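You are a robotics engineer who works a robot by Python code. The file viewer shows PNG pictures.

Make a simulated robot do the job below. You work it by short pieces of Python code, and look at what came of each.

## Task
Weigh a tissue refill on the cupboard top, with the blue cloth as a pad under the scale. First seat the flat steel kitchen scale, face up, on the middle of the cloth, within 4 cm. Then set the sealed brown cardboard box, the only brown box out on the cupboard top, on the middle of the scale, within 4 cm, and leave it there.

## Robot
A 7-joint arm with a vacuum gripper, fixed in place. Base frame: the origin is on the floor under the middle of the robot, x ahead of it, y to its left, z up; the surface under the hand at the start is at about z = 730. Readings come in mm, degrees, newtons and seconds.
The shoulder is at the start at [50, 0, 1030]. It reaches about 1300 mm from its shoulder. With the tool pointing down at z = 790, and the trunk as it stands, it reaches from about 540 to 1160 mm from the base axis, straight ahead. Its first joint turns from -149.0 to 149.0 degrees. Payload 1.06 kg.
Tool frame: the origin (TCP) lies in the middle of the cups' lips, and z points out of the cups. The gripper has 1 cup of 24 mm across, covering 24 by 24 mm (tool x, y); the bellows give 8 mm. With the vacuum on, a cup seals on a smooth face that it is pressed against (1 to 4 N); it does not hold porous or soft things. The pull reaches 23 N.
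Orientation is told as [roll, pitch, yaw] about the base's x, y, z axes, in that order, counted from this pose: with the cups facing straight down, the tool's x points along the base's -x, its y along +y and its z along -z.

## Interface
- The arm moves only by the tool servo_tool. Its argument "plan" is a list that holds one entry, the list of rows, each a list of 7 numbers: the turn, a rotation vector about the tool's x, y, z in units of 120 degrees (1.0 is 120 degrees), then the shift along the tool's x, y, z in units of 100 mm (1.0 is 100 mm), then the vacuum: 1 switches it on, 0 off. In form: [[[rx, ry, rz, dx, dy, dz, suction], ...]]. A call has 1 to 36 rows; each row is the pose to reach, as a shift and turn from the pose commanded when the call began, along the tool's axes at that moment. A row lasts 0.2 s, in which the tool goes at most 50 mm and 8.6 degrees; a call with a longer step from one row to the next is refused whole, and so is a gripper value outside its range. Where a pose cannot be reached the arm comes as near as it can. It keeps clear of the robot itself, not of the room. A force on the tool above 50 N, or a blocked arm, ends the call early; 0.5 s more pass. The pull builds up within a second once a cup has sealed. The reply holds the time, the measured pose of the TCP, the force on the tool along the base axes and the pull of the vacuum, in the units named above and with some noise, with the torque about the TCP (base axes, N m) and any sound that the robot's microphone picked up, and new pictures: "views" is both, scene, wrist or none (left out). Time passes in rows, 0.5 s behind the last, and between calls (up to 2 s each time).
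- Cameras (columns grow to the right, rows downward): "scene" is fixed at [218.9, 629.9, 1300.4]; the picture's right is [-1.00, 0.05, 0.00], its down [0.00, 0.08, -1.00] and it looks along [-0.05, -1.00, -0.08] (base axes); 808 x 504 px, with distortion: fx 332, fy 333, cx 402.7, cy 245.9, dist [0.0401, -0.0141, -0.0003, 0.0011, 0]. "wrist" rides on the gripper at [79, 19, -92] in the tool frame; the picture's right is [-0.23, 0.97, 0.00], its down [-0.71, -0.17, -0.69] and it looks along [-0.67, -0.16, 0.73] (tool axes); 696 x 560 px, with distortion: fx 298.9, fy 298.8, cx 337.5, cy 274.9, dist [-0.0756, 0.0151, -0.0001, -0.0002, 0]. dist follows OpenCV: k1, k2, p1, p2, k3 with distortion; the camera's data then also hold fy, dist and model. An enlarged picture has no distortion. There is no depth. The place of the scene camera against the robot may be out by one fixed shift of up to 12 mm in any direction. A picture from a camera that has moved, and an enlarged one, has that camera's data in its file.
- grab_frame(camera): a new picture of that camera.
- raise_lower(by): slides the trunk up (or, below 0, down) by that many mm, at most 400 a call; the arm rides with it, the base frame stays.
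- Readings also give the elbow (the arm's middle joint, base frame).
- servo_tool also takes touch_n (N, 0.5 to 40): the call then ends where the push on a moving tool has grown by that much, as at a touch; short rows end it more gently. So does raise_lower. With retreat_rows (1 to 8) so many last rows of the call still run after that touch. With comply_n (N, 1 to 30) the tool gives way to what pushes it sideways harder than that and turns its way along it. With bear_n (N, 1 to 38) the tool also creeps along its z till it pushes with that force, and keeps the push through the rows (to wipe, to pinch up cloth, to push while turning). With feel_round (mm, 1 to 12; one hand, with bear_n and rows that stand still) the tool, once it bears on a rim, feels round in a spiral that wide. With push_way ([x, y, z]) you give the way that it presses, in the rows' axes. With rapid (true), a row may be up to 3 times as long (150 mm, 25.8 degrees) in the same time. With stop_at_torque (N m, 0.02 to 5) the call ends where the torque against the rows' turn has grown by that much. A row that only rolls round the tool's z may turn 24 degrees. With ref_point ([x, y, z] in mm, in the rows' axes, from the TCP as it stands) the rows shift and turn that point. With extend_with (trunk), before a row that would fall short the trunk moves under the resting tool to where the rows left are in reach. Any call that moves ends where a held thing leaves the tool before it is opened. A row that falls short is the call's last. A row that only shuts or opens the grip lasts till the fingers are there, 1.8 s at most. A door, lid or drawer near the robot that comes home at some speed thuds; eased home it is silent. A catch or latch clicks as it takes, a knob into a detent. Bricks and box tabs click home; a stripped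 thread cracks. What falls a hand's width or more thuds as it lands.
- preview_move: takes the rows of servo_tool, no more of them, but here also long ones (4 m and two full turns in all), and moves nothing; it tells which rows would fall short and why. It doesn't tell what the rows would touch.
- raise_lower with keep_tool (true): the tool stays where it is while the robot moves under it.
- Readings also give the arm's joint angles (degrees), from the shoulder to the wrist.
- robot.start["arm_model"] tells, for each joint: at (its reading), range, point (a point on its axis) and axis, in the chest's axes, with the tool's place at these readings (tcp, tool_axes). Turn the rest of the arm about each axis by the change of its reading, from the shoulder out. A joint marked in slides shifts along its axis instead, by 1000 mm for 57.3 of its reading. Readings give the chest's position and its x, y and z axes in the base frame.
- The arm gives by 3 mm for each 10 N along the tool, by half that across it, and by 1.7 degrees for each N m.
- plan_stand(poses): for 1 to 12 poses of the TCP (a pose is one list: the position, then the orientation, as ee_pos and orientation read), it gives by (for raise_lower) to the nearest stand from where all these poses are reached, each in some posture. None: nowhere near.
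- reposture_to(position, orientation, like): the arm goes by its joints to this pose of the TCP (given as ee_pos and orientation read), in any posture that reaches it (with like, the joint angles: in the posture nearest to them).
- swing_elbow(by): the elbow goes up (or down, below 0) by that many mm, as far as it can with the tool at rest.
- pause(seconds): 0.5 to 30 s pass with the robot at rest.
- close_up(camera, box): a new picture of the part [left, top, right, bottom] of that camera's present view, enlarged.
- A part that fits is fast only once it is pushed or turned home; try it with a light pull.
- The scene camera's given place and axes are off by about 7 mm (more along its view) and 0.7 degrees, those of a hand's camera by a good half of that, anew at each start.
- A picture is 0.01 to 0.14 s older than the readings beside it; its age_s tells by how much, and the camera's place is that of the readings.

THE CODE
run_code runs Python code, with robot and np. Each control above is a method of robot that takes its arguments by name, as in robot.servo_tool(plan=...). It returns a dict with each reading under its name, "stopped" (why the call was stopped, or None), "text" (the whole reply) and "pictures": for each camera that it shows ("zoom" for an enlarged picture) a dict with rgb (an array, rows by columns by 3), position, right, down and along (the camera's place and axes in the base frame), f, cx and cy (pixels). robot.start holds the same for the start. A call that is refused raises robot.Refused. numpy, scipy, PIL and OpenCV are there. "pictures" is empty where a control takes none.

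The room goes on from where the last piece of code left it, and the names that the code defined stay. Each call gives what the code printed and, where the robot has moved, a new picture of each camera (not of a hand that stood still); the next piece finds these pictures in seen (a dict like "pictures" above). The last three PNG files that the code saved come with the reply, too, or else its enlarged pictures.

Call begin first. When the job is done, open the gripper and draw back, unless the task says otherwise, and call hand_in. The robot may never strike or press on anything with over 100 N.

Request:
begin()

```text
The code runs in /workdir/runs/start0.
time: 0.0
ee_pos: [358.9, -674.7, 1020.4]
orientation: [0.0, 0.0, 0.0]
force: [0.3, -0.1, 0.1]
ft_torque: [-0.02, -0.01, -0.03]
pull: 0.0
joint angles: [65.4, 103.9, 8.1, 8.1, 0.0, -103.9, -65.4]
elbow: [319.8, -588.1, 1188.8]
trunk travel left (down, up): [-525.0, 185.0]
chest position: [-0.2, -0.3, 1029.9]
chest axes: [[1.0, 0.0004, 0.0], [-0.0004, 1.0, 0.0001], [0.0, -0.0001, 1.0]]
at 0 s; pictures: scene, wrist
```

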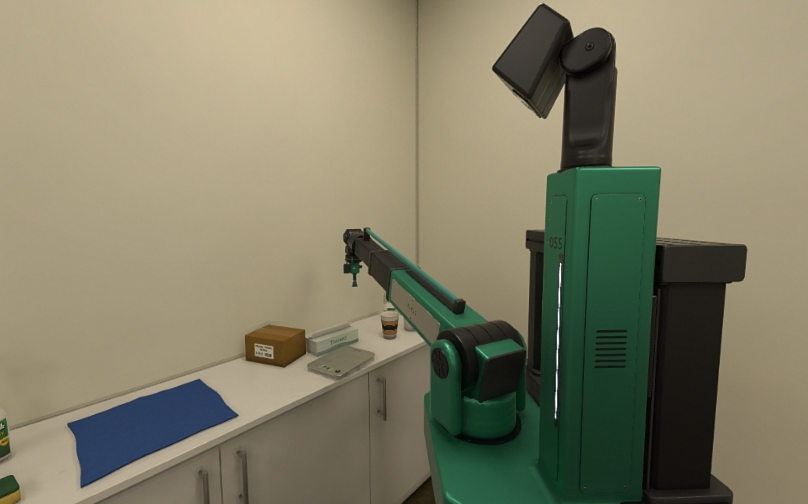

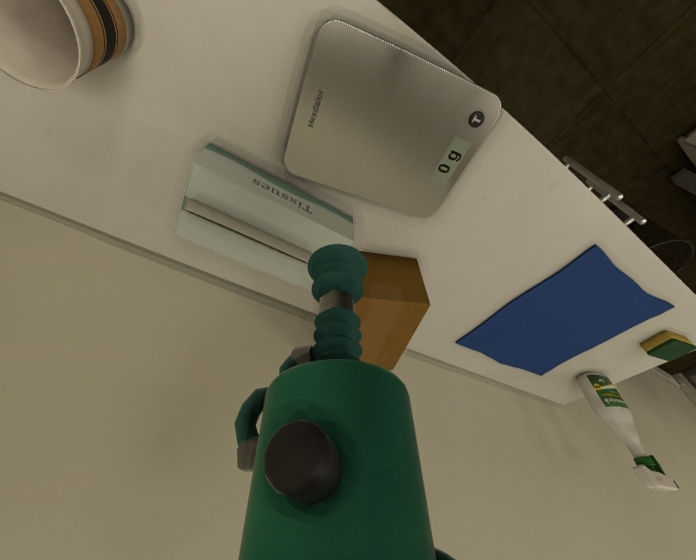

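```python
import pprint
s=robot.start
for k,v in s.items():
    if k!='pictures': print(k, v)
for c,p in s['pictures'].items():
    print(c,{k:(v if k!='rgb' else v.shape) for k,v in p.items()})
r=robot.close_up(camera='scene',box=[230,290,430,415])
print({k:v for k,v in r['pictures']['zoom'].items() if k!='rgb'})
r=robot.close_up(camera='scene',box=[0,340,260,504])
```

```text
stopped None
text time: 0.0
ee_pos: [358.9, -674.7, 1020.4]
orientation: [0.0, 0.0, 0.0]
force: [0.3, -0.1, 0.1]
ft_torque: [-0.02, -0.01, -0.03]
pull: 0.0
joint angles: [65.4, 103.9, 8.1, 8.1, 0.0, -103.9, -65.4]
elbow: [319.8, -588.1, 1188.8]
trunk travel left (down, up): [-525.0, 185.0]
chest position: [-0.2, -0.3, 1029.9]
chest axes: [[1.0, 0.0004, 0.0], [-0.0004, 1.0, 0.0001], [0.0, -0.0001, 1.0]]
time 0.0
ee_pos [358.9, -674.7, 1020.4]
orientation [0.0, 0.0, 0.0]
force [0.3, -0.1, 0.1]
ft_torque [-0.02, -0.01, -0.03]
pull 0.0
joint angles [65.4, 103.9, 8.1, 8.1, 0.0, -103.9, -65.4]
elbow [319.8, -588.1, 1188.8]
trunk travel left (down, up) [-525.0, 185.0]
chest position [-0.2, -0.3, 1029.9]
chest axes [[1.0, 0.0004, 0.0], [-0.0004, 1.0, 0.0001], [0.0, -0.0001, 1.0]]
arm_model {'at': [65.4, 103.88, 8.14, 8.14, 0.0, -103.88, -65.42], 'range': [[-147.0, 147.0], [38.0, 138.0], [0.0, 18.0], [0.0, 18.0], [-164.0, 164.0], [-115.0, 115.0], [-172.0, 172.0]], 'point': [[50.0, 0.1, -129.9], [50.0, 0.1, 0.1], [252.9, -443.0, 120.5], [318.4, -586.0, 159.4], [318.4, -586.0, 159.4], [358.8, -674.3, 183.4], [358.8, -674.3, 118.4]], 'axis': [[0.0, -0.0001, -1.0], [-0.9092, -0.4163, 0.0001], [0.4042, -0.8827, 0.2399], [0.4042, -0.8827, 0.2399], [0.4042, -0.8827, 0.2399], [-0.9092, -0.4163, 0.0001], [0.0, -0.0001, -1.0]], 'slides': [False, False, True, True, False, False, False], 'tcp': [358.8, -674.3, -9.6],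 'tool_axes': [[-1.0, -0.0004, 0.0], [-0.0004, 1.0, -0.0001], [0.0, -0.0001, -1.0]]}
scene {'position': array([ 218.9,  629.9, 1300.4]), 'right': array([-0.9986,  0.0537,  0.    ]), 'down': array([ 0.0044,  0.0813, -0.9967]), 'along': array([-0.0536, -0.9952, -0.0814]), 'f': 332.0, 'cx': 402.7, 'cy': 245.9, 'fy': 333.0, 'dist': array([ 0.0401, -0.0141, -0.0003,  0.0011,  0.    ]), 'model': 'radial', 'age_s': 0.091, 'rgb': (504, 808, 3)}
wrist {'position': array([ 280.6, -655.3, 1113.5]), 'right': array([2.35e-01, 9.72e-01, 8.00e-04]), 'down': array([ 0.7078, -0.1716,  0.6852]), 'along': array([ 0.6663, -0.1604, -0.7283]), 'f': 298.9, 'cx': 337.5, 'cy': 274.9, 'fy': 298.8, 'dist': array([-0.0756,  0.0151, -0.0001, -0.0002,  0.    ]), 'model': 'radial', 'age_s': 0.108, 'rgb': (560, 696, 3)}
{'position': array([ 218.9,  629.9, 1300.4]), 'right': array([-0.9986,  0.0537,  0.    ]), 'down': array([ 0.0044,  0.0813, -0.9967]), 'along': array([-0.0536, -0.9952, -0.0814]), 'f': 1350.9, 'cx': 696.9, 'cy': -175.3, 'age_s': 0.091}
at 0 s; pictures: 002_zoom.png, 003_zoom.png
```

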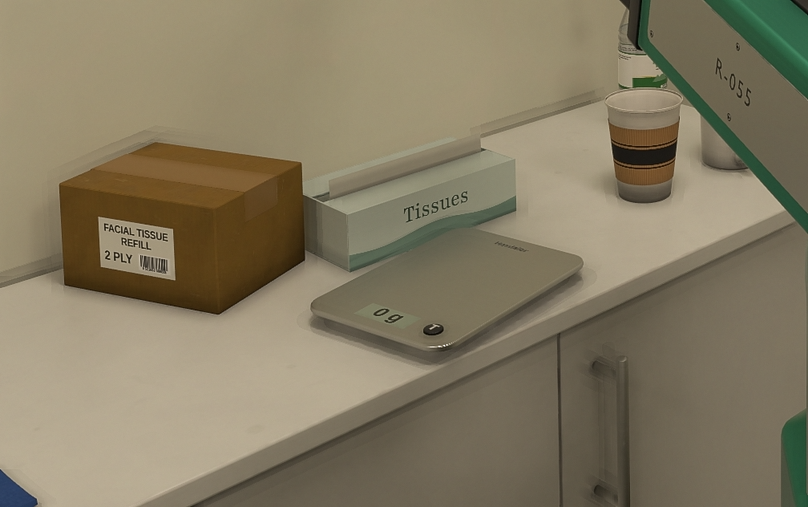

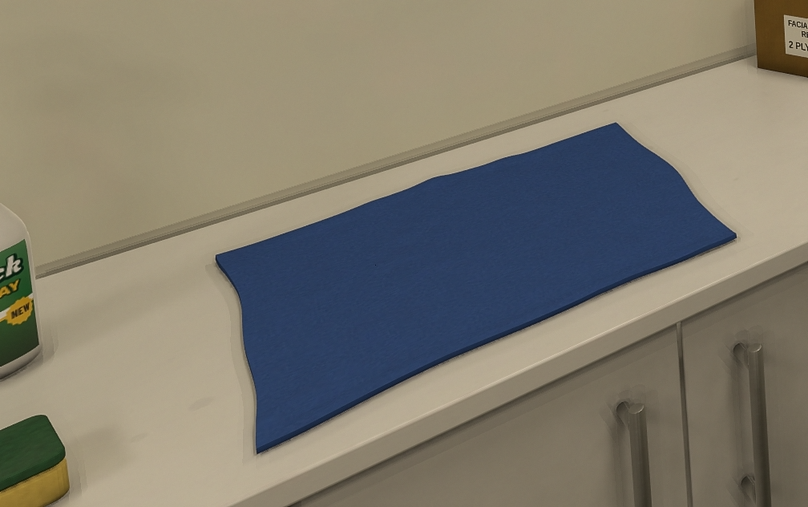

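```python
import cv2
from PIL import Image
from scipy.spatial.transform import Rotation as Rot
def ray(p,u,v):
    K=np.array([[p['f'],0,p['cx']],[0,p.get('fy',p['f']),p['cy']],[0,0,1.]])
    d=np.array(p.get('dist',np.zeros(5)),float)
    x,y=cv2.undistortPointsIter(np.array([[[u,v]]],float),K,d,None,None,(3,100,1e-9))[0,0]
    r=x*np.array(p['right'])+y*np.array(p['down'])+np.array(p['along'])
    return np.array(p['position'],float), r/np.linalg.norm(r)
def onz(p,u,v,z):
    o,r=ray(p,u,v); return o+r*(z-o[2])/r[2]
def proj(p,X):
    X=np.atleast_2d(np.array(X,float))-p['position']
    c=np.stack([X@p['right'],X@p['down'],X@p['along']],1)
    K=np.array([[p['f'],0,p['cx']],[0,p.get('fy',p['f']),p['cy']],[0,0,1.]])
    return cv2.projectPoints(c,np.zeros(3),np.zeros(3),K,np.array(p.get('dist',np.zeros(5)),float))[0][:,0]
def tri(*obs):
    A=np.zeros((3,3));b=np.zeros(3);rs=[]
    for p,u,v in obs:
        o,r=ray(p,u,v);M=np.eye(3)-np.outer(r,r);A+=M;b+=M@o;rs.append((o,M))
    X=np.linalg.solve(A,b)
    return X,[round(float(np.linalg.norm(M@(X-o))),1) for o,M in rs]
np.set_printoptions(precision=1,suppress=True)
S0=s['pictures']['scene'];W0=s['pictures']['wrist']
print('cloth corners')
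for a,b in [((199,379),(457,342)),((239,416),(595,245)),((81,487),(674,306)),((68,424),(541,375))]:
    print(tri((S0,*a),(W0,*b)), onz(S0,*a,733), onz(W0,*b,733))
print('scale')
for b in [(325,17),(507,98),(432,221),(280,170)]: print(onz(W0,*b,750))
print('T button',tri((S0,337.3,371.5),(W0,476.5,119.5)))
print('box')
for a in [(245,361),(283.5,367.5),(305.5,354.5)]: print(onz(S0,*a,730))
print(tri((S0,283,341.5),(W0,430,303)))
Image.fromarray(W0['rgb']).resize((1392,1120),Image.LANCZOS).save('w.png')
```

```text
cloth corners
(array([ 863.9, -531.4,  749.7]), [2.3, 2.3]) [ 879.9 -562.3  733. ] [ 895.2 -525.2  733. ]
(array([ 643. , -315.7,  743.2]), [7.4, 7.4]) [ 641.4 -323.9  733. ] [ 663.7 -302.2  733. ]
(array([864.7, -81.1, 740.4]), [5.3, 5.3]) [865.  -84.5 733. ] [886.4 -63.6 733. ]
(array([1085.3, -303.8,  745.7]), [4.0, 4.0]) [1097.7 -318.7  733. ] [1123.1 -288.6  733. ]
scale
[ 283.7 -667.9  750. ]
[ 396.  -489.8  750. ]
[ 541.6 -578.   750. ]
[ 418.7 -763.3  750. ]
T button (array([ 398.1, -528.2,  763. ]), [9.0, 9.0])
box
[ 782.9 -710.7  730. ]
[ 610.6 -639.9  730. ]
[ 555.3 -758.4  730. ]
(array([ 600.9, -604.6,  847. ]), [2.5, 2.5])
at 0 s; pictures: w.png
```

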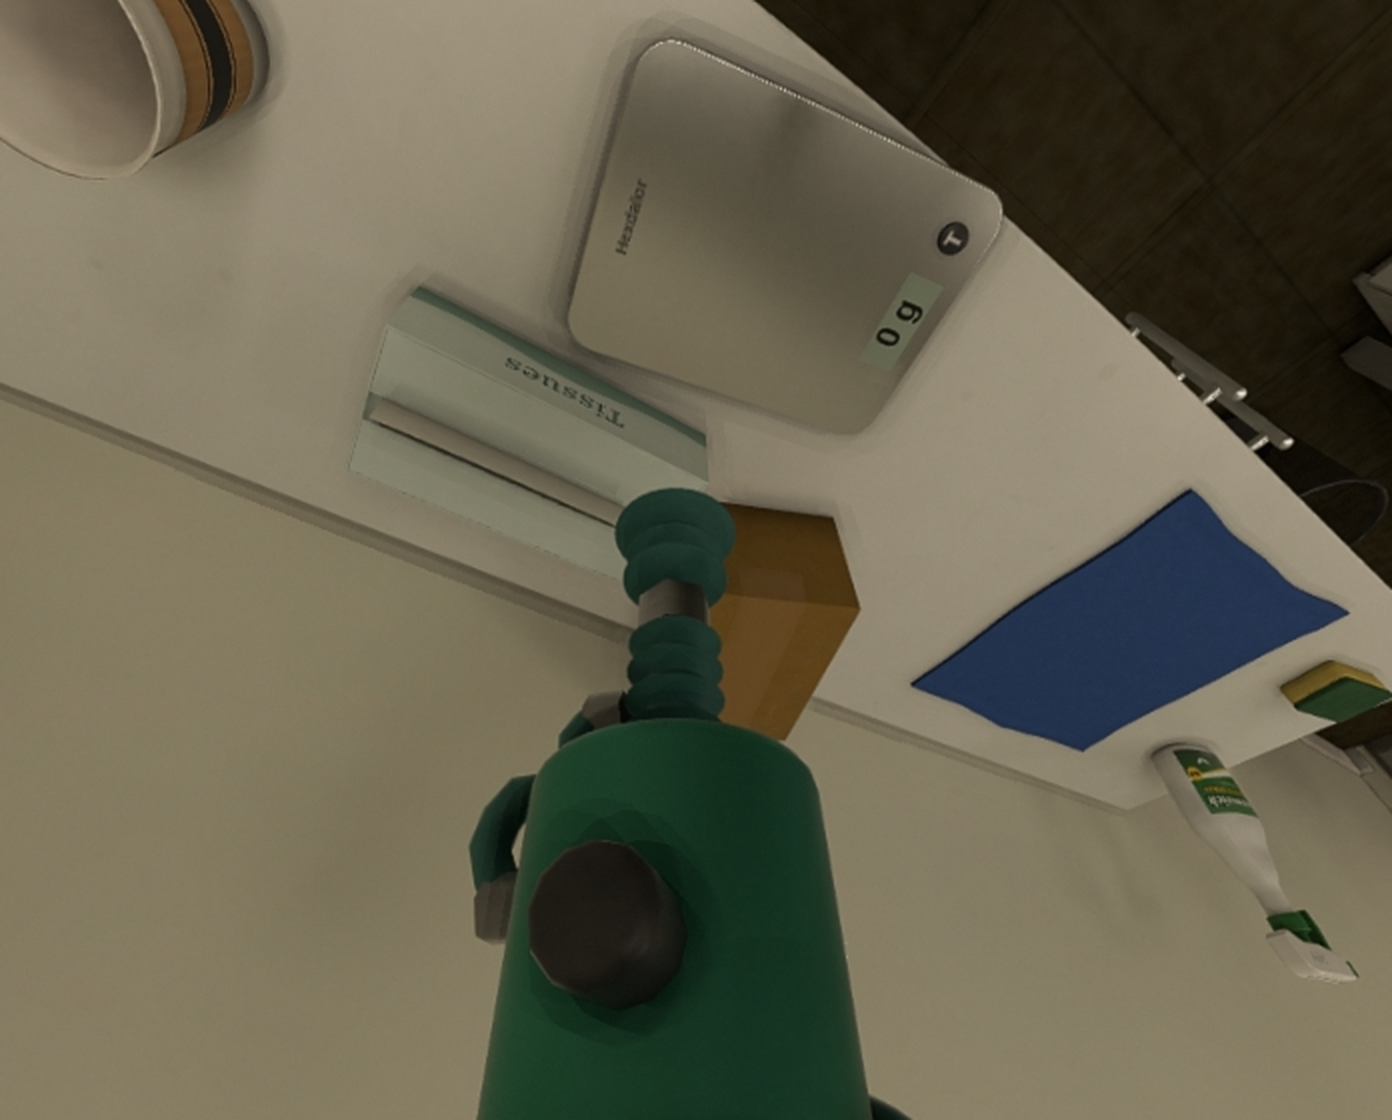

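```python
R0=np.diag([-1.,1,-1])
def Rof(o): return Rot.from_euler('xyz',o,degrees=True).as_matrix()@R0
st={'pos':np.array(s['ee_pos']),'ori':np.array(s['orientation']),'vac':0}
def upd(r):
    st['pos']=np.array(r['ee_pos']);st['ori']=np.array(r['orientation']);st['last']=r
def brief(r):
    print('t',r['time'],'pos',r['ee_pos'],'ori',r['orientation'],'F',r['force'],'T',r['ft_torque'],'pull',r['pull'],'stop',r['stopped'])
    for l in r['text'].split('\n'):
        if not l.startswith(('time','ee_pos','orientation','force:','ft_torque','pull','joint','elbow','trunk','chest')): print('   ',l)
def rows_to(pos,ori=None,step=30,astep=6,vac=None,ease=True,hold=0):
    vac=st['vac'] if vac is None else vac
    R=Rof(st['ori']);ori=st['ori'] if ori is None else ori
    d=R.T@(np.array(pos,float)-st['pos']);rv=Rot.from_matrix(R.T@Rof(ori)).as_rotvec(degrees=True)
    k=np.pi/2 if ease else 1
    n=int(max(1,np.ceil(k*max(np.linalg.norm(d)/step,np.linalg.norm(rv)/astep))))
    t=np.arange(1,n+1)/n
    if ease:t=(1-np.cos(np.pi*t))/2
    rows=[[*map(float,rv*a/120),*map(float,d*a/100),vac] for a in t]
    return rows+[rows[-1]]*hold
def move(pos,ori=None,step=30,astep=6,vac=None,ease=True,hold=0,**kw):
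    rows=rows_to(pos,ori,step,astep,vac,ease,hold)
    assert len(rows)<=36,len(rows)
    if vac is not None: st['vac']=vac
    r=robot.servo_tool(plan=[rows],**kw);upd(r);brief(r);return r
r=move([470,-640,980],[0,0,0],views='wrist'); W1=r['pictures']['wrist']
Image.fromarray(W1['rgb']).resize((1392,1120),Image.LANCZOS).save('w1.png')
r=move([580,-560,1020],[0,0,-45],views='wrist'); W2=r['pictures']['wrist']
Image.fromarray(W2['rgb']).resize((1392,1120),Image.LANCZOS).save('w2.png')
print(r['text'])
```

```text
t 1.7 pos [469.9, -638.6, 979.3] ori [0.0, 0.1, 0.1] F [0.3, -0.6, 0.0] T [0.01, 0.01, -0.01] pull 0.1 stop None
t 4.6 pos [579.7, -561.6, 1020.6] ori [0.0, 0.1, -45.0] F [-0.8, -0.5, -0.8] T [-0.01, 0.01, 0.0] pull 0.1 stop None
time: 4.6
ee_pos: [579.7, -561.6, 1020.6]
orientation: [0.0, 0.1, -45.0]
force: [-0.8, -0.5, -0.8]
ft_torque: [-0.01, 0.01, 0.0]
pull: 0.1
joint angles: [46.6, 103.4, 9.0, 9.0, 0.0, -103.5, -1.6]
elbow: [513.9, -489.6, 1190.1]
joints allow a turn about the tool's z of: [170.0, -170.0]
trunk travel left (down, up): [-525.0, 185.0]
chest position: [-0.1, -0.2, 1029.9]
chest axes: [[1.0, 0.0, 0.0], [0.0, 1.0, 0.0], [0.0, 0.0, 1.0]]
at 5 s; pictures: scene, wrist, w1.png, w2.png
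```

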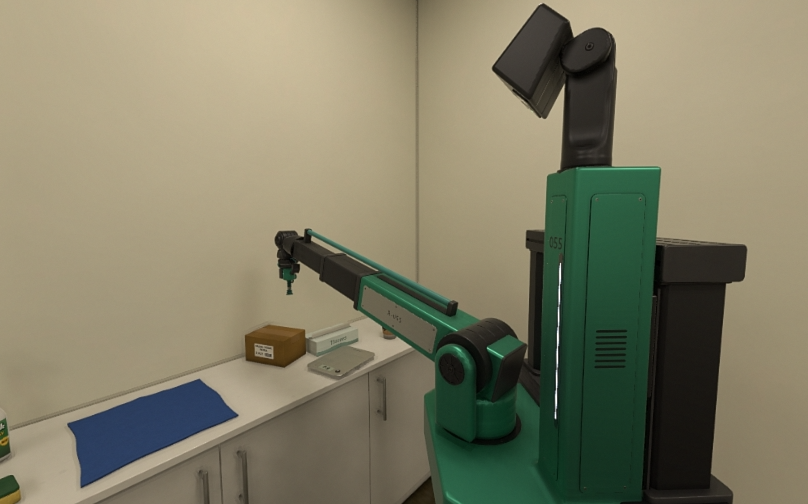

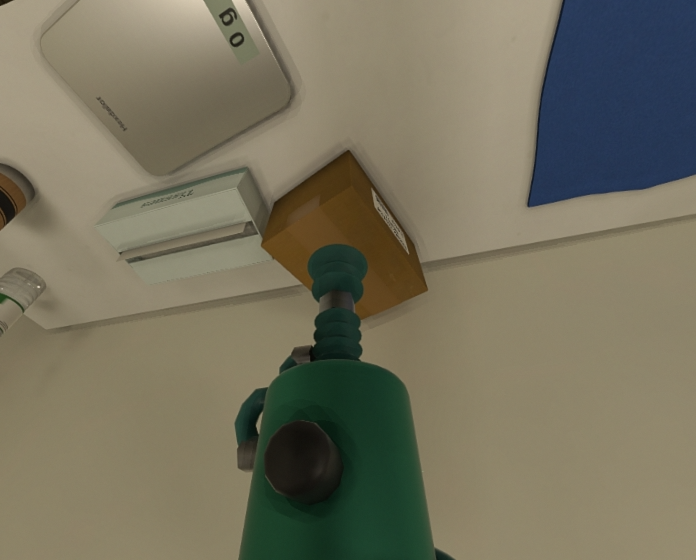

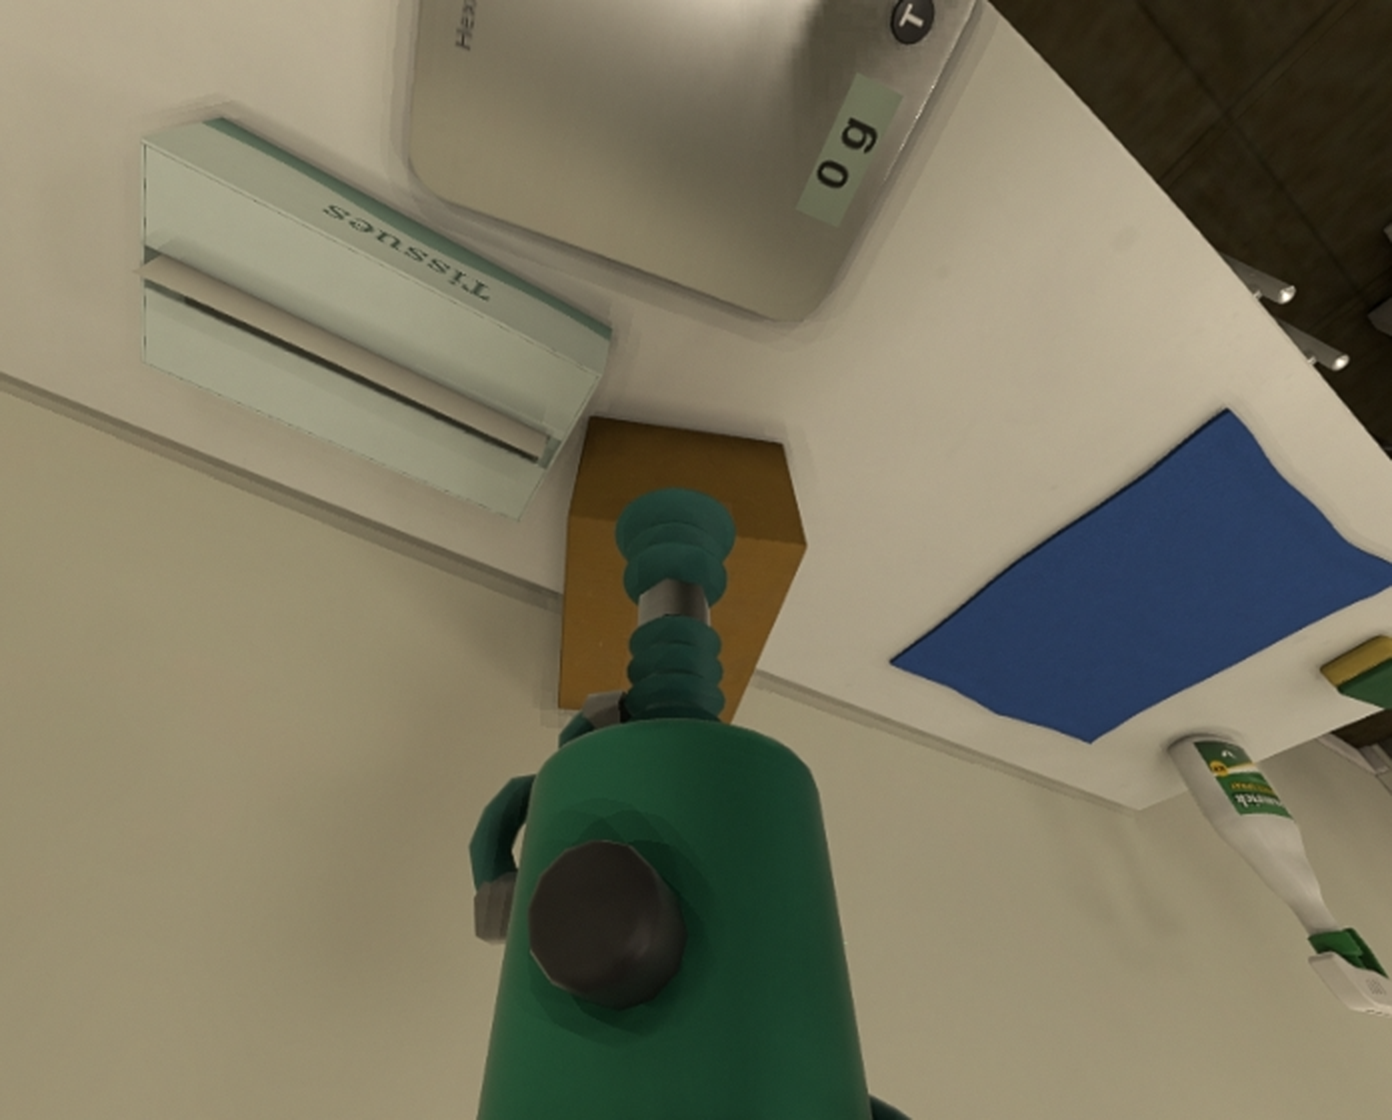

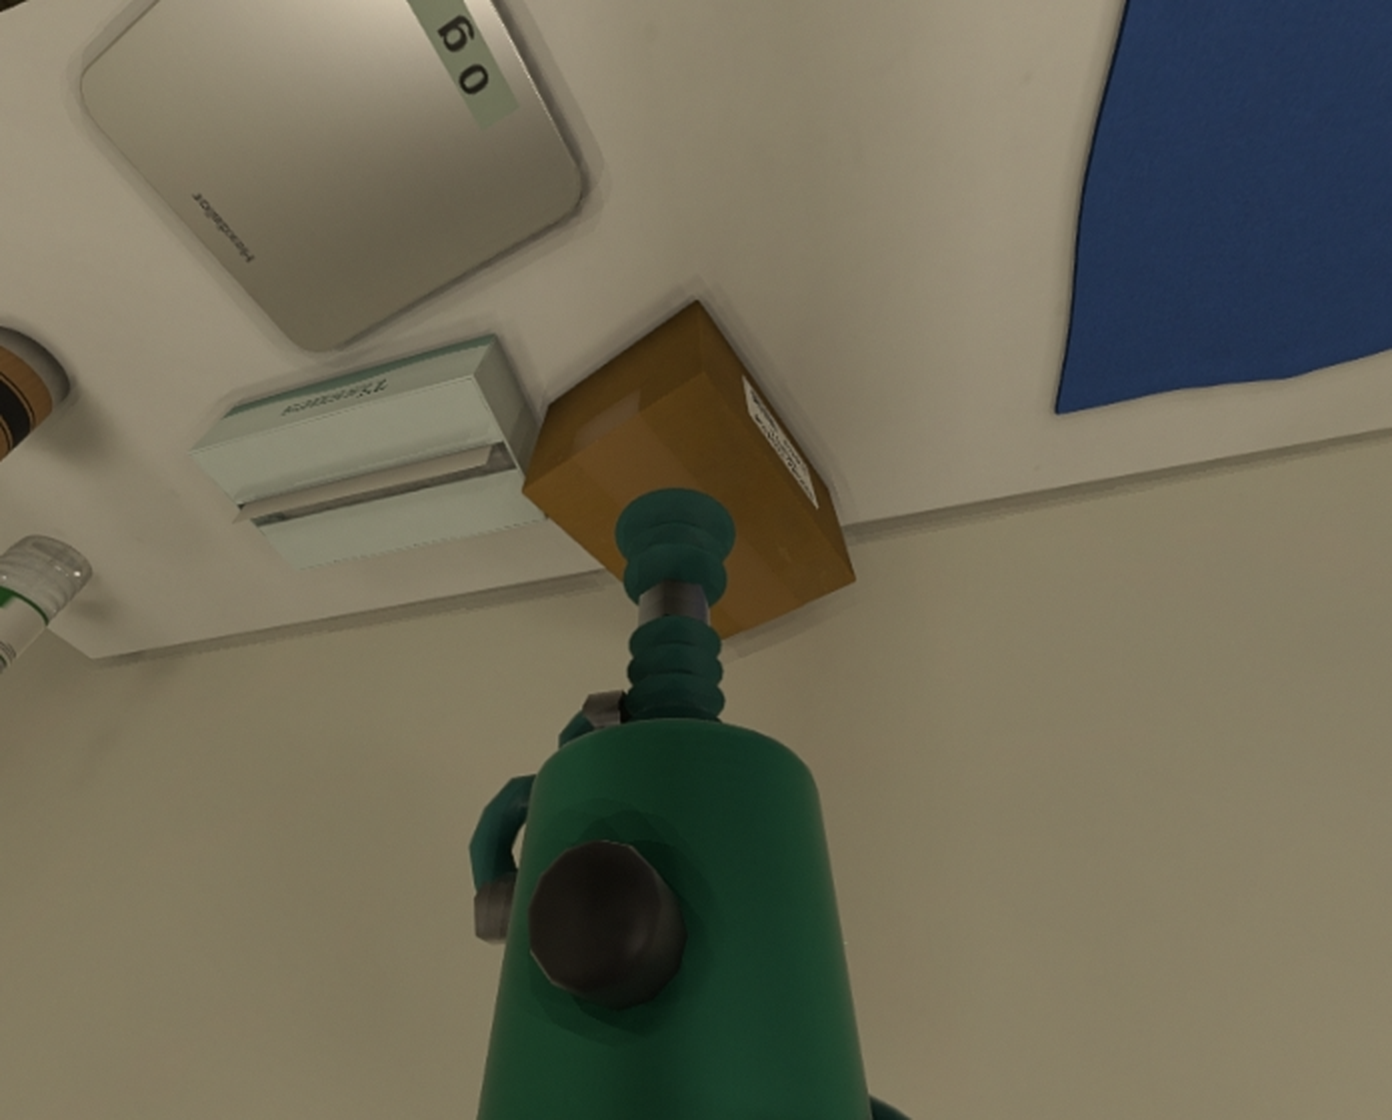

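```python
def h(u,v): return ((u+.5)/2-.5,(v+.5)/2-.5)
print('0 digit',tri((W0,*h(887,337)),(W1,*h(832,175)),(W2,*h(473,79))))
print('T',tri((W0,*h(953,238)),(W1,*h(912,19))))
print('H',tri((W0,*h(621,252)),(W1,*h(463,47)),(W2,*h(250,259))))
print('box bottom near',tri((W0,*h(834,517)),(W1,*h(782,443)),(W2,*h(697,300))))
print('box top near',tri((W0,*h(860,607)),(W1,*h(807,545)),(W2,*h(706,373))))
print('box top left',tri((W1,*h(568,516)),(W2,*h(523,491))))
print('cloth',tri((W0,*h(911,685)),(W1,*h(890,662)),(W2,*h(1056,413))))
r=move([770,-220,1080],[0,0,-45],views='wrist'); W3=r['pictures']['wrist']
Image.fromarray(W3['rgb']).resize((1392,1120),Image.LANCZOS).save('w3.png')
r=move([860,-290,1120],[0,0,-45],views='wrist'); W4=r['pictures']['wrist']
Image.fromarray(W4['rgb']).resize((1392,1120),Image.LANCZOS).save('w4.png')
```

```text
0 digit (array([ 464.5, -561.9,  750.4]), [0.7, 1.0, 0.4])
T (array([ 413.1, -522.4,  746. ]), [1.0, 1.0])
H (array([ 377.2, -711. ,  750.2]), [0.9, 1.0, 0.3])
box bottom near (array([ 622. , -602.8,  734.2]), [1.2, 0.8, 0.4])
box top near (array([ 624.2, -602.6,  832.3]), [1.0, 0.4, 0.6])
box top left (array([ 573.3, -722.6,  833. ]), [0.6, 0.6])
cloth (array([ 889. , -530.7,  736.4]), [0.5, 0.6, 0.1])
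t 9.1 pos [770.5, -220.7, 1081.5] ori [0.0, 0.1, -44.9] F [0.2, 0.5, 0.4] T [0.02, -0.02, 0.0] pull 0.0 stop None
t 10.9 pos [859.1, -290.6, 1119.5] ori [0.0, 0.1, -44.9] F [0.4, 0.0, 0.3] T [-0.02, 0.02, -0.01] pull 0.0 stop None
at 11 s; pictures: scene, wrist, w3.png, w4.png
```

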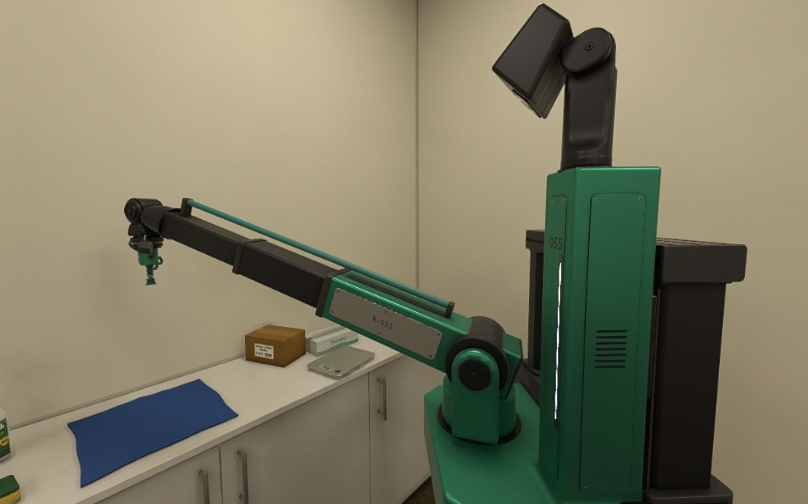

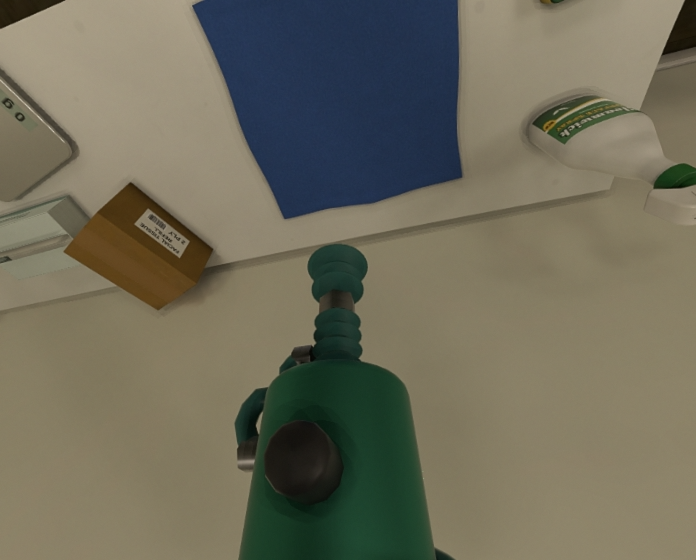

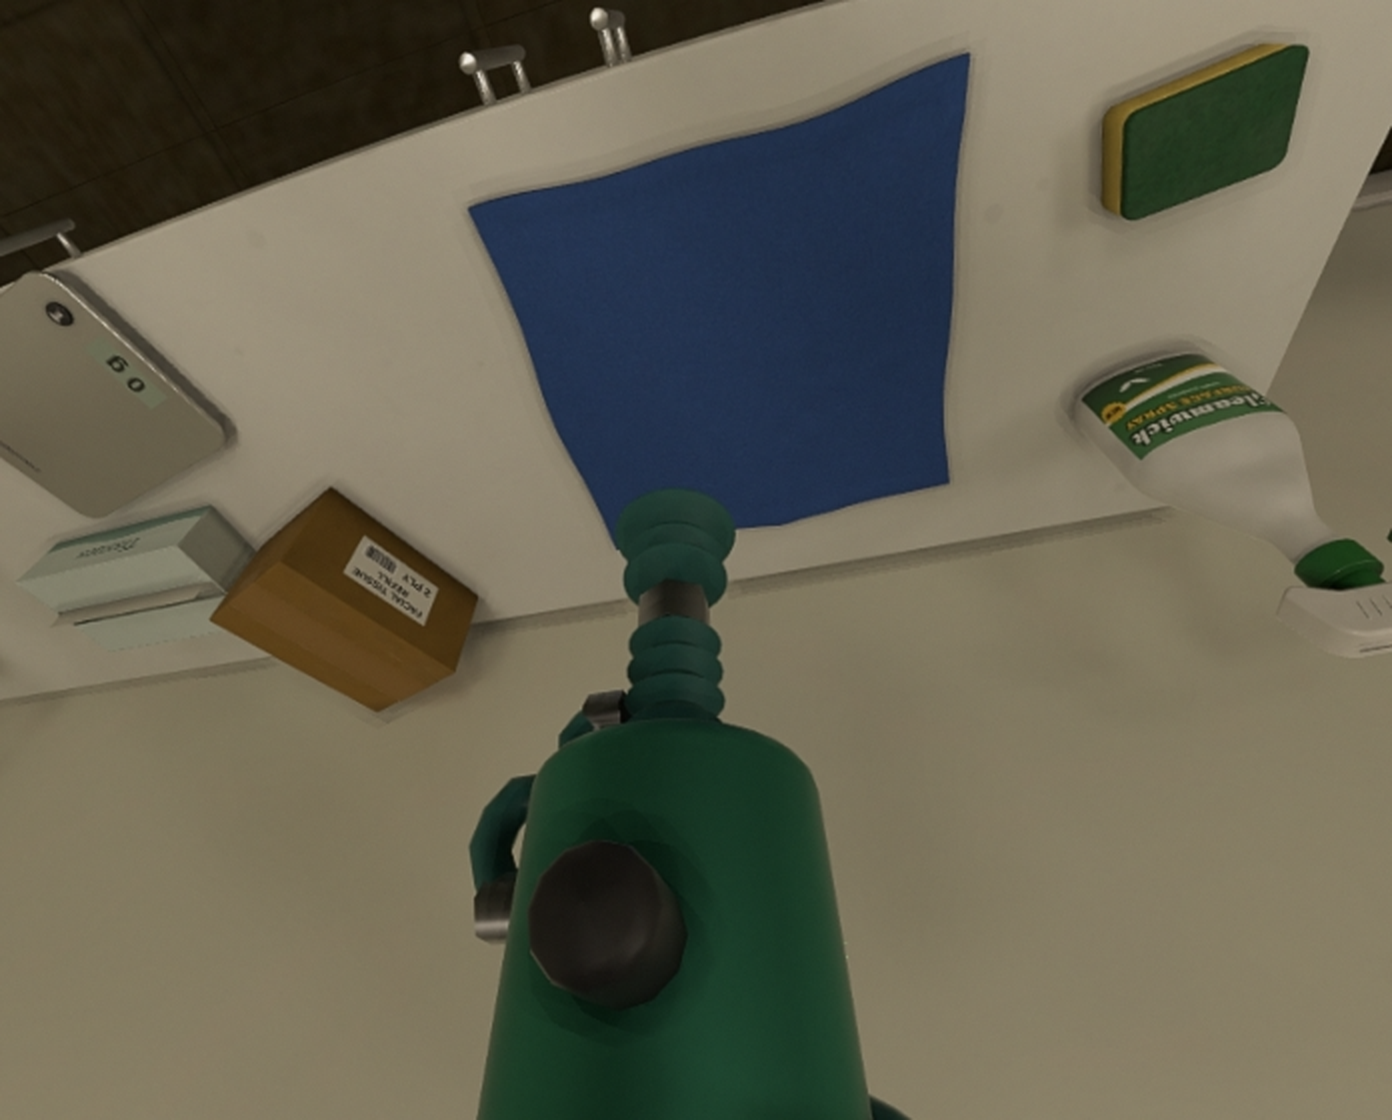

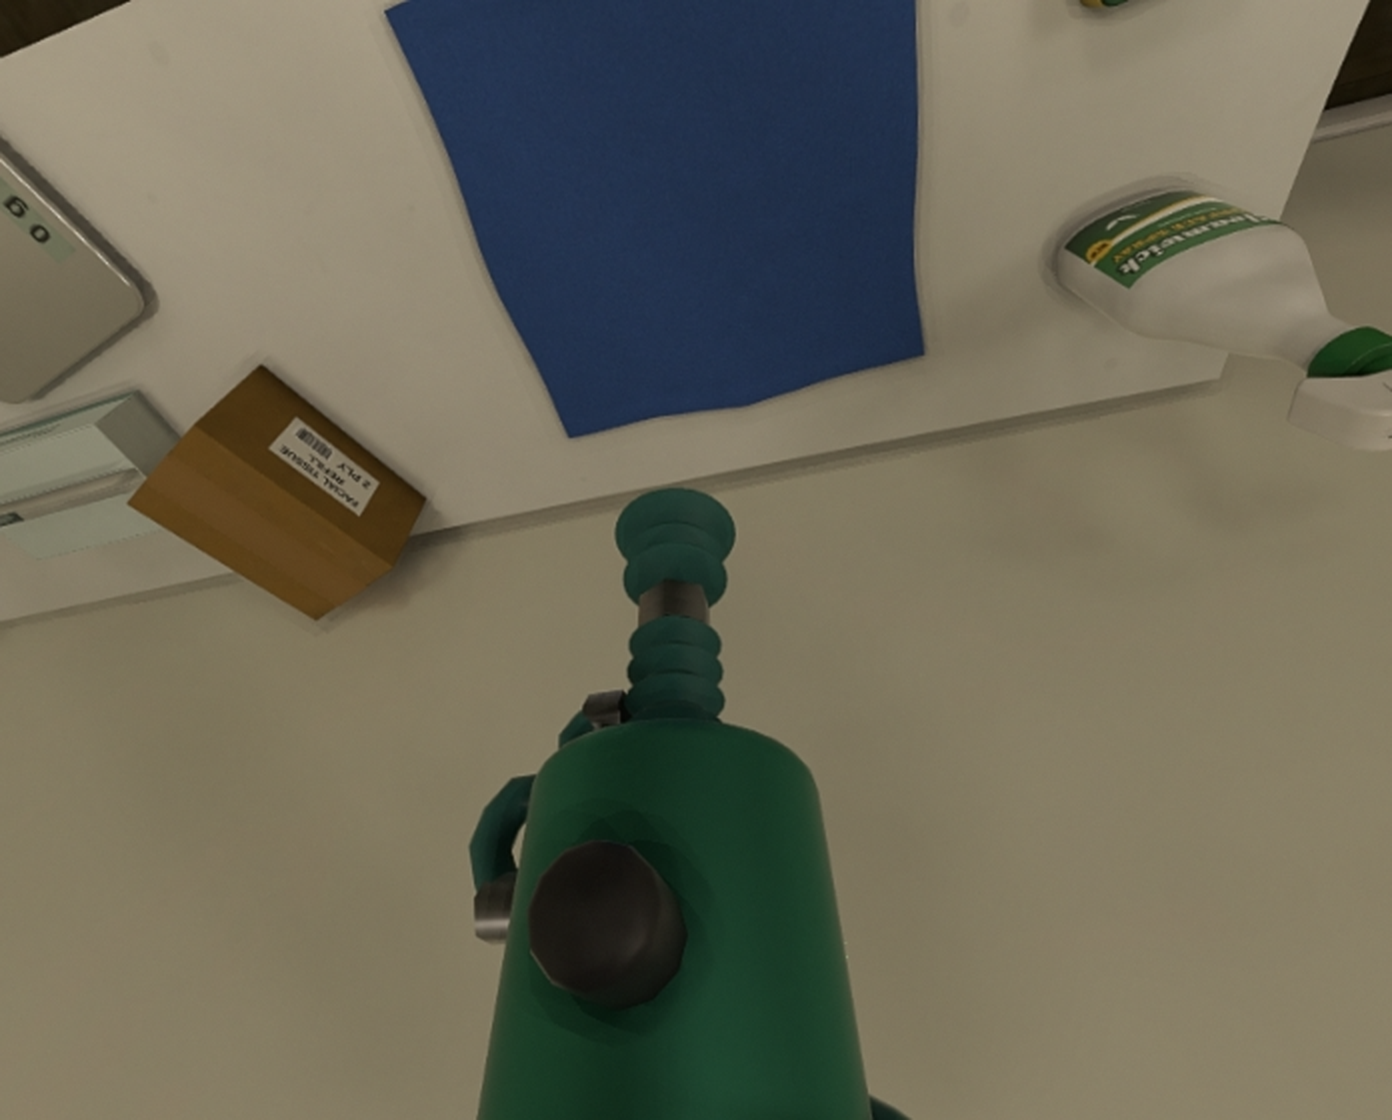

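```python
C=[tri((W0,*h(911,685)),(W1,*h(890,662)),(W2,*h(1056,413)),(W4,*h(569,437))),
tri((W0,*h(1191,490)),(W1,*h(1227,408)),(W3,*h(469,208)),(W4,*h(386,11))),
tri((W0,*h(1349,612)),(W3,*h(969,53))),
tri((W0,*h(1083,750)),(W1,*h(1091,743)),(W3,*h(949,483)),(W4,*h(924,353)))]
for c in C: print(c)
print('cloth mid',np.mean([c[0] for c in C],0))
B=[tri((W0,*h(860,607)),(W1,*h(807,545)),(W2,*h(706,373)),(W4,*h(197,424))),
tri((W1,*h(568,516)),(W2,*h(523,491)),(W3,*h(210,619)),(W4,*h(128,502))),
tri((W1,*h(559,706)),(W3,*h(377,711)),(W4,*h(317,619))),
tri((W2,*h(856,579)),(W3,*h(455,670)),(W4,*h(391,567)))]
for c in B: print(c)
print('box mid',np.mean([c[0] for c in B],0))
def ortho(p,cx,cy,z,half=200,sc=2):
    n=int(2*half*sc)
    xs=cx+(np.arange(n)-n/2)/sc; ys=cy-(np.arange(n)-n/2)/sc
    X,Y=np.meshgrid(xs,ys)
    P=np.stack([X.ravel(),Y.ravel(),np.full(X.size,z)],1)-p['position']
    c=np.stack([P@p['right'],P@p['down'],P@p['along']],1)
    x=c[:,0]/c[:,2];y=c[:,1]/c[:,2];r2=x*x+y*y
    k1,k2,p1,p2,k3=p.get('dist',np.zeros(5))
    k=1+k1*r2+k2*r2**2
    xd=x*k+2*p1*x*y+p2*(r2+2*x*x);yd=y*k+p1*(r2+2*y*y)+2*p2*x*y
    u=(p['f']*xd+p['cx']).reshape(n,n).astype('f');v=(p.get('fy',p['f'])*yd+p['cy']).reshape(n,n).astype('f')
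    im=cv2.remap(np.ascontiguousarray(p['rgb']),u,v,cv2.INTER_CUBIC)
    cv2.drawMarker(im,(n//2,n//2),(255,0,0),cv2.MARKER_CROSS,20,1)
    return im
Image.fromarray(np.hstack([ortho(W0,410,-625,750),ortho(W2,410,-625,750)])).save('o1.png')
im=ortho(W3,885,-300,735,250,2)
Image.fromarray(im).save('o2.png')
```

```text
(array([ 890.7, -530.9,  735.6]), [0.8, 0.8, 0.7, 1.7])
(array([ 660.7, -306.7,  735.4]), [2.1, 1.2, 0.8, 1.6])
(array([879.4, -71.8, 737.9]), [1.6, 1.6])
(array([1109.1, -295.9,  740.3]), [2.2, 0.8, 1.3, 1.7])
cloth mid [ 885.  -301.3  737.3]
(array([ 624.7, -603. ,  832.2]), [1.5, 0.1, 0.3, 1.5])
(array([ 573.6, -722.9,  832.9]), [0.3, 0.9, 0.4, 0.3])
(array([ 744.5, -795.1,  833.6]), [0.9, 0.8, 1.0])
(array([ 794.1, -675.8,  833.9]), [1.1, 1.1, 2.1])
box mid [ 684.2 -699.2  833.1]
at 11 s; pictures: o1.png, o2.png
```

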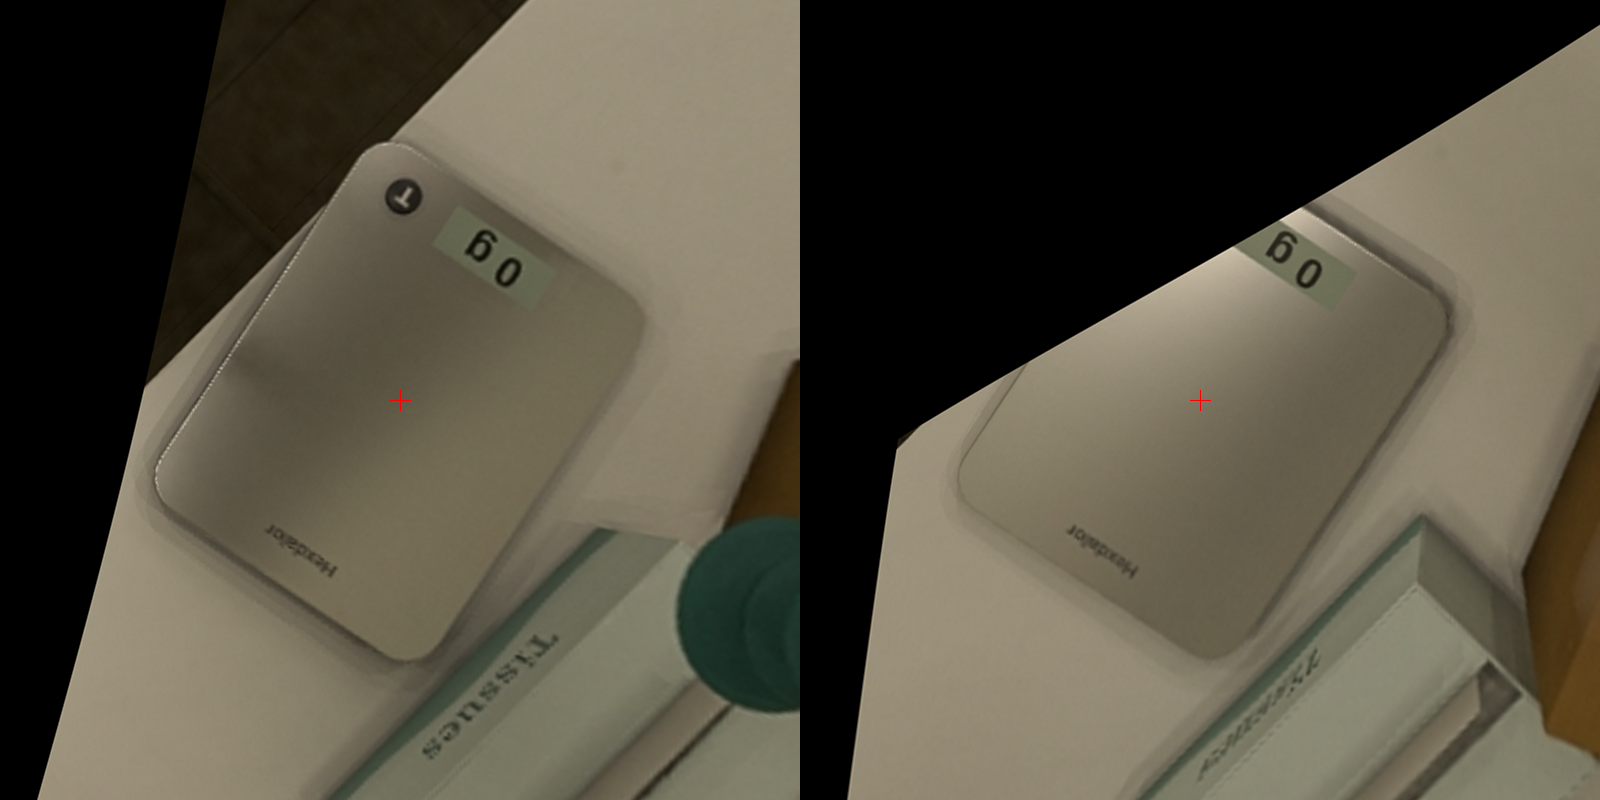

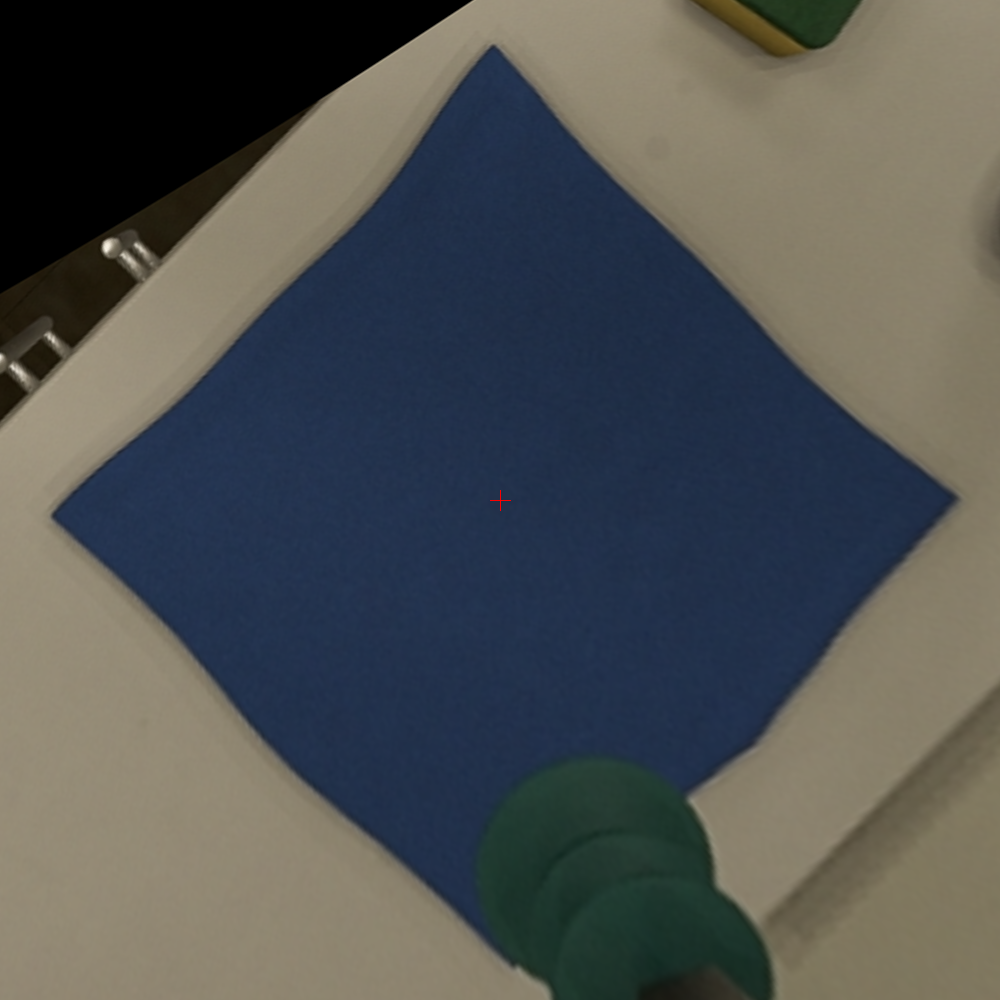

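```python
r=move([410.5,-626,960],[0,0,-45],step=40)
r=move([410.5,-626,785],[0,0,-45],step=25,hold=3,views='both')
W5=r['pictures']['wrist']
print(r['text'])
Image.fromarray(ortho(W5,410.5,-626,750)).save('o1.png')
r=robot.pause(seconds=1.5);brief(r)
```

```text
t 15.9 pos [409.8, -624.2, 958.8] ori [0.1, -0.2, -45.2] F [-0.9, 0.6, -0.4] T [-0.02, 0.01, 0.01] pull 0.0 stop None
t 18.9 pos [410.9, -626.0, 785.3] ori [0.1, -0.2, -45.2] F [0.9, -0.2, 0.8] T [-0.03, -0.01, -0.02] pull 0.1 stop None
    mean force: [0.25, 0.14, -0.07]
time: 18.9
ee_pos: [410.9, -626.0, 785.3]
orientation: [0.1, -0.2, -45.2]
force: [0.9, -0.2, 0.8]
mean force: [0.25, 0.14, -0.07]
ft_torque: [-0.03, -0.01, -0.02]
pull: 0.1
joint angles: [60.0, 85.9, 7.0, 7.0, 0.1, -85.8, -14.7]
elbow: [360.5, -536.6, 985.1]
joints allow a turn about the tool's z of: [180.0, -150.0]
trunk travel left (down, up): [-525.0, 185.0]
chest position: [-0.1, -0.3, 1029.9]
chest axes: [[1.0, 0.0, 0.0], [0.0, 1.0, 0.0001], [0.0, -0.0001, 1.0]]
t 20.4 pos [410.9, -626.0, 785.4] ori [0.1, -0.2, -45.2] F [0.7, -0.4, 0.6] T [-0.03, -0.02, -0.02] pull 0.0 stop None
    mean force: [-0.02, -0.05, 0.04]
at 20 s; pictures: scene, wrist, o1.png
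```

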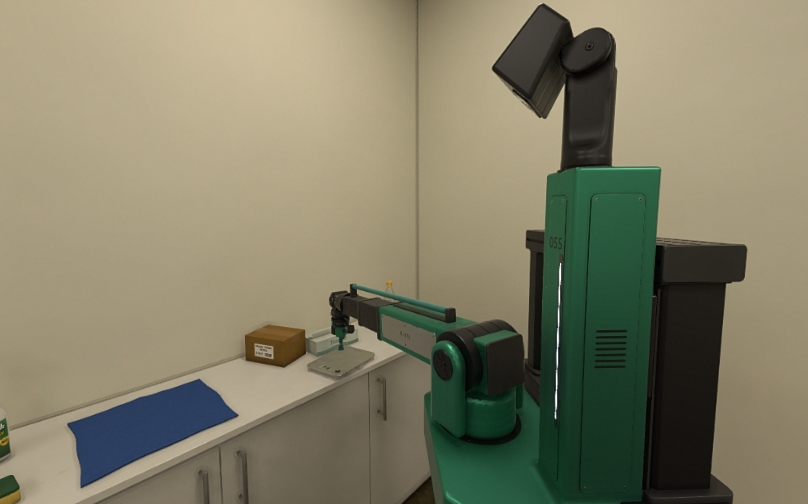

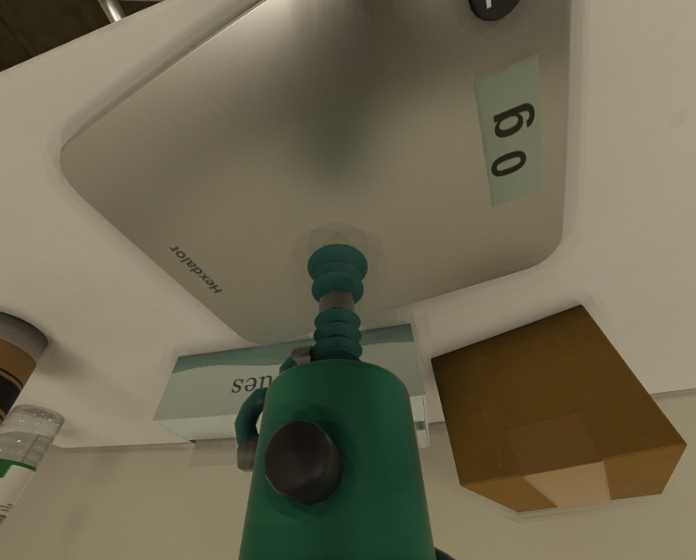

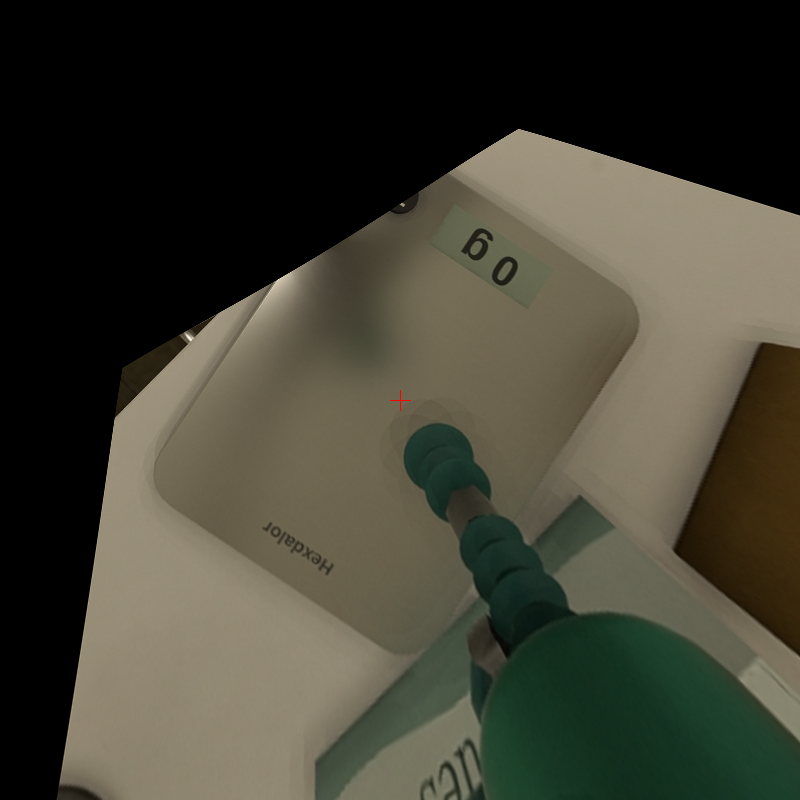

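```python
r=move([410,-625.3,762],[0,0,-45],step=8,touch_n=3)
r=move([410,-625.3,738],[0,0,-45],step=1.5,ease=False,touch_n=3)
r=robot.pause(seconds=1);brief(r);upd(r)
```

```text
t 22.0 pos [410.6, -624.6, 762.3] ori [0.0, 0.0, -44.9] F [0.2, -0.3, 0.4] T [0.0, 0.01, 0.01] pull 0.0 stop None
t 25.6 pos [410.5, -625.9, 744.7] ori [0.0, 0.0, -44.9] F [0.7, -0.6, 2.6] T [-0.01, 0.0, 0.02] pull 0.1 stop stopped in row 15: the force on the tool changed by as much as was asked; the commanded pose now lies on the row's line, as far along as the tool got
    stopped in row 15: the force on the tool changed by as much as was asked; the commanded pose now lies on the row's line, as far along as the tool got
t 26.6 pos [410.5, -625.9, 744.7] ori [0.0, 0.0, -44.9] F [0.7, 0.0, 2.9] T [0.0, 0.01, -0.03] pull 0.1 stop None
    mean force: [0.3, -0.19, 2.17]
at 27 s; pictures: scene, wrist
```

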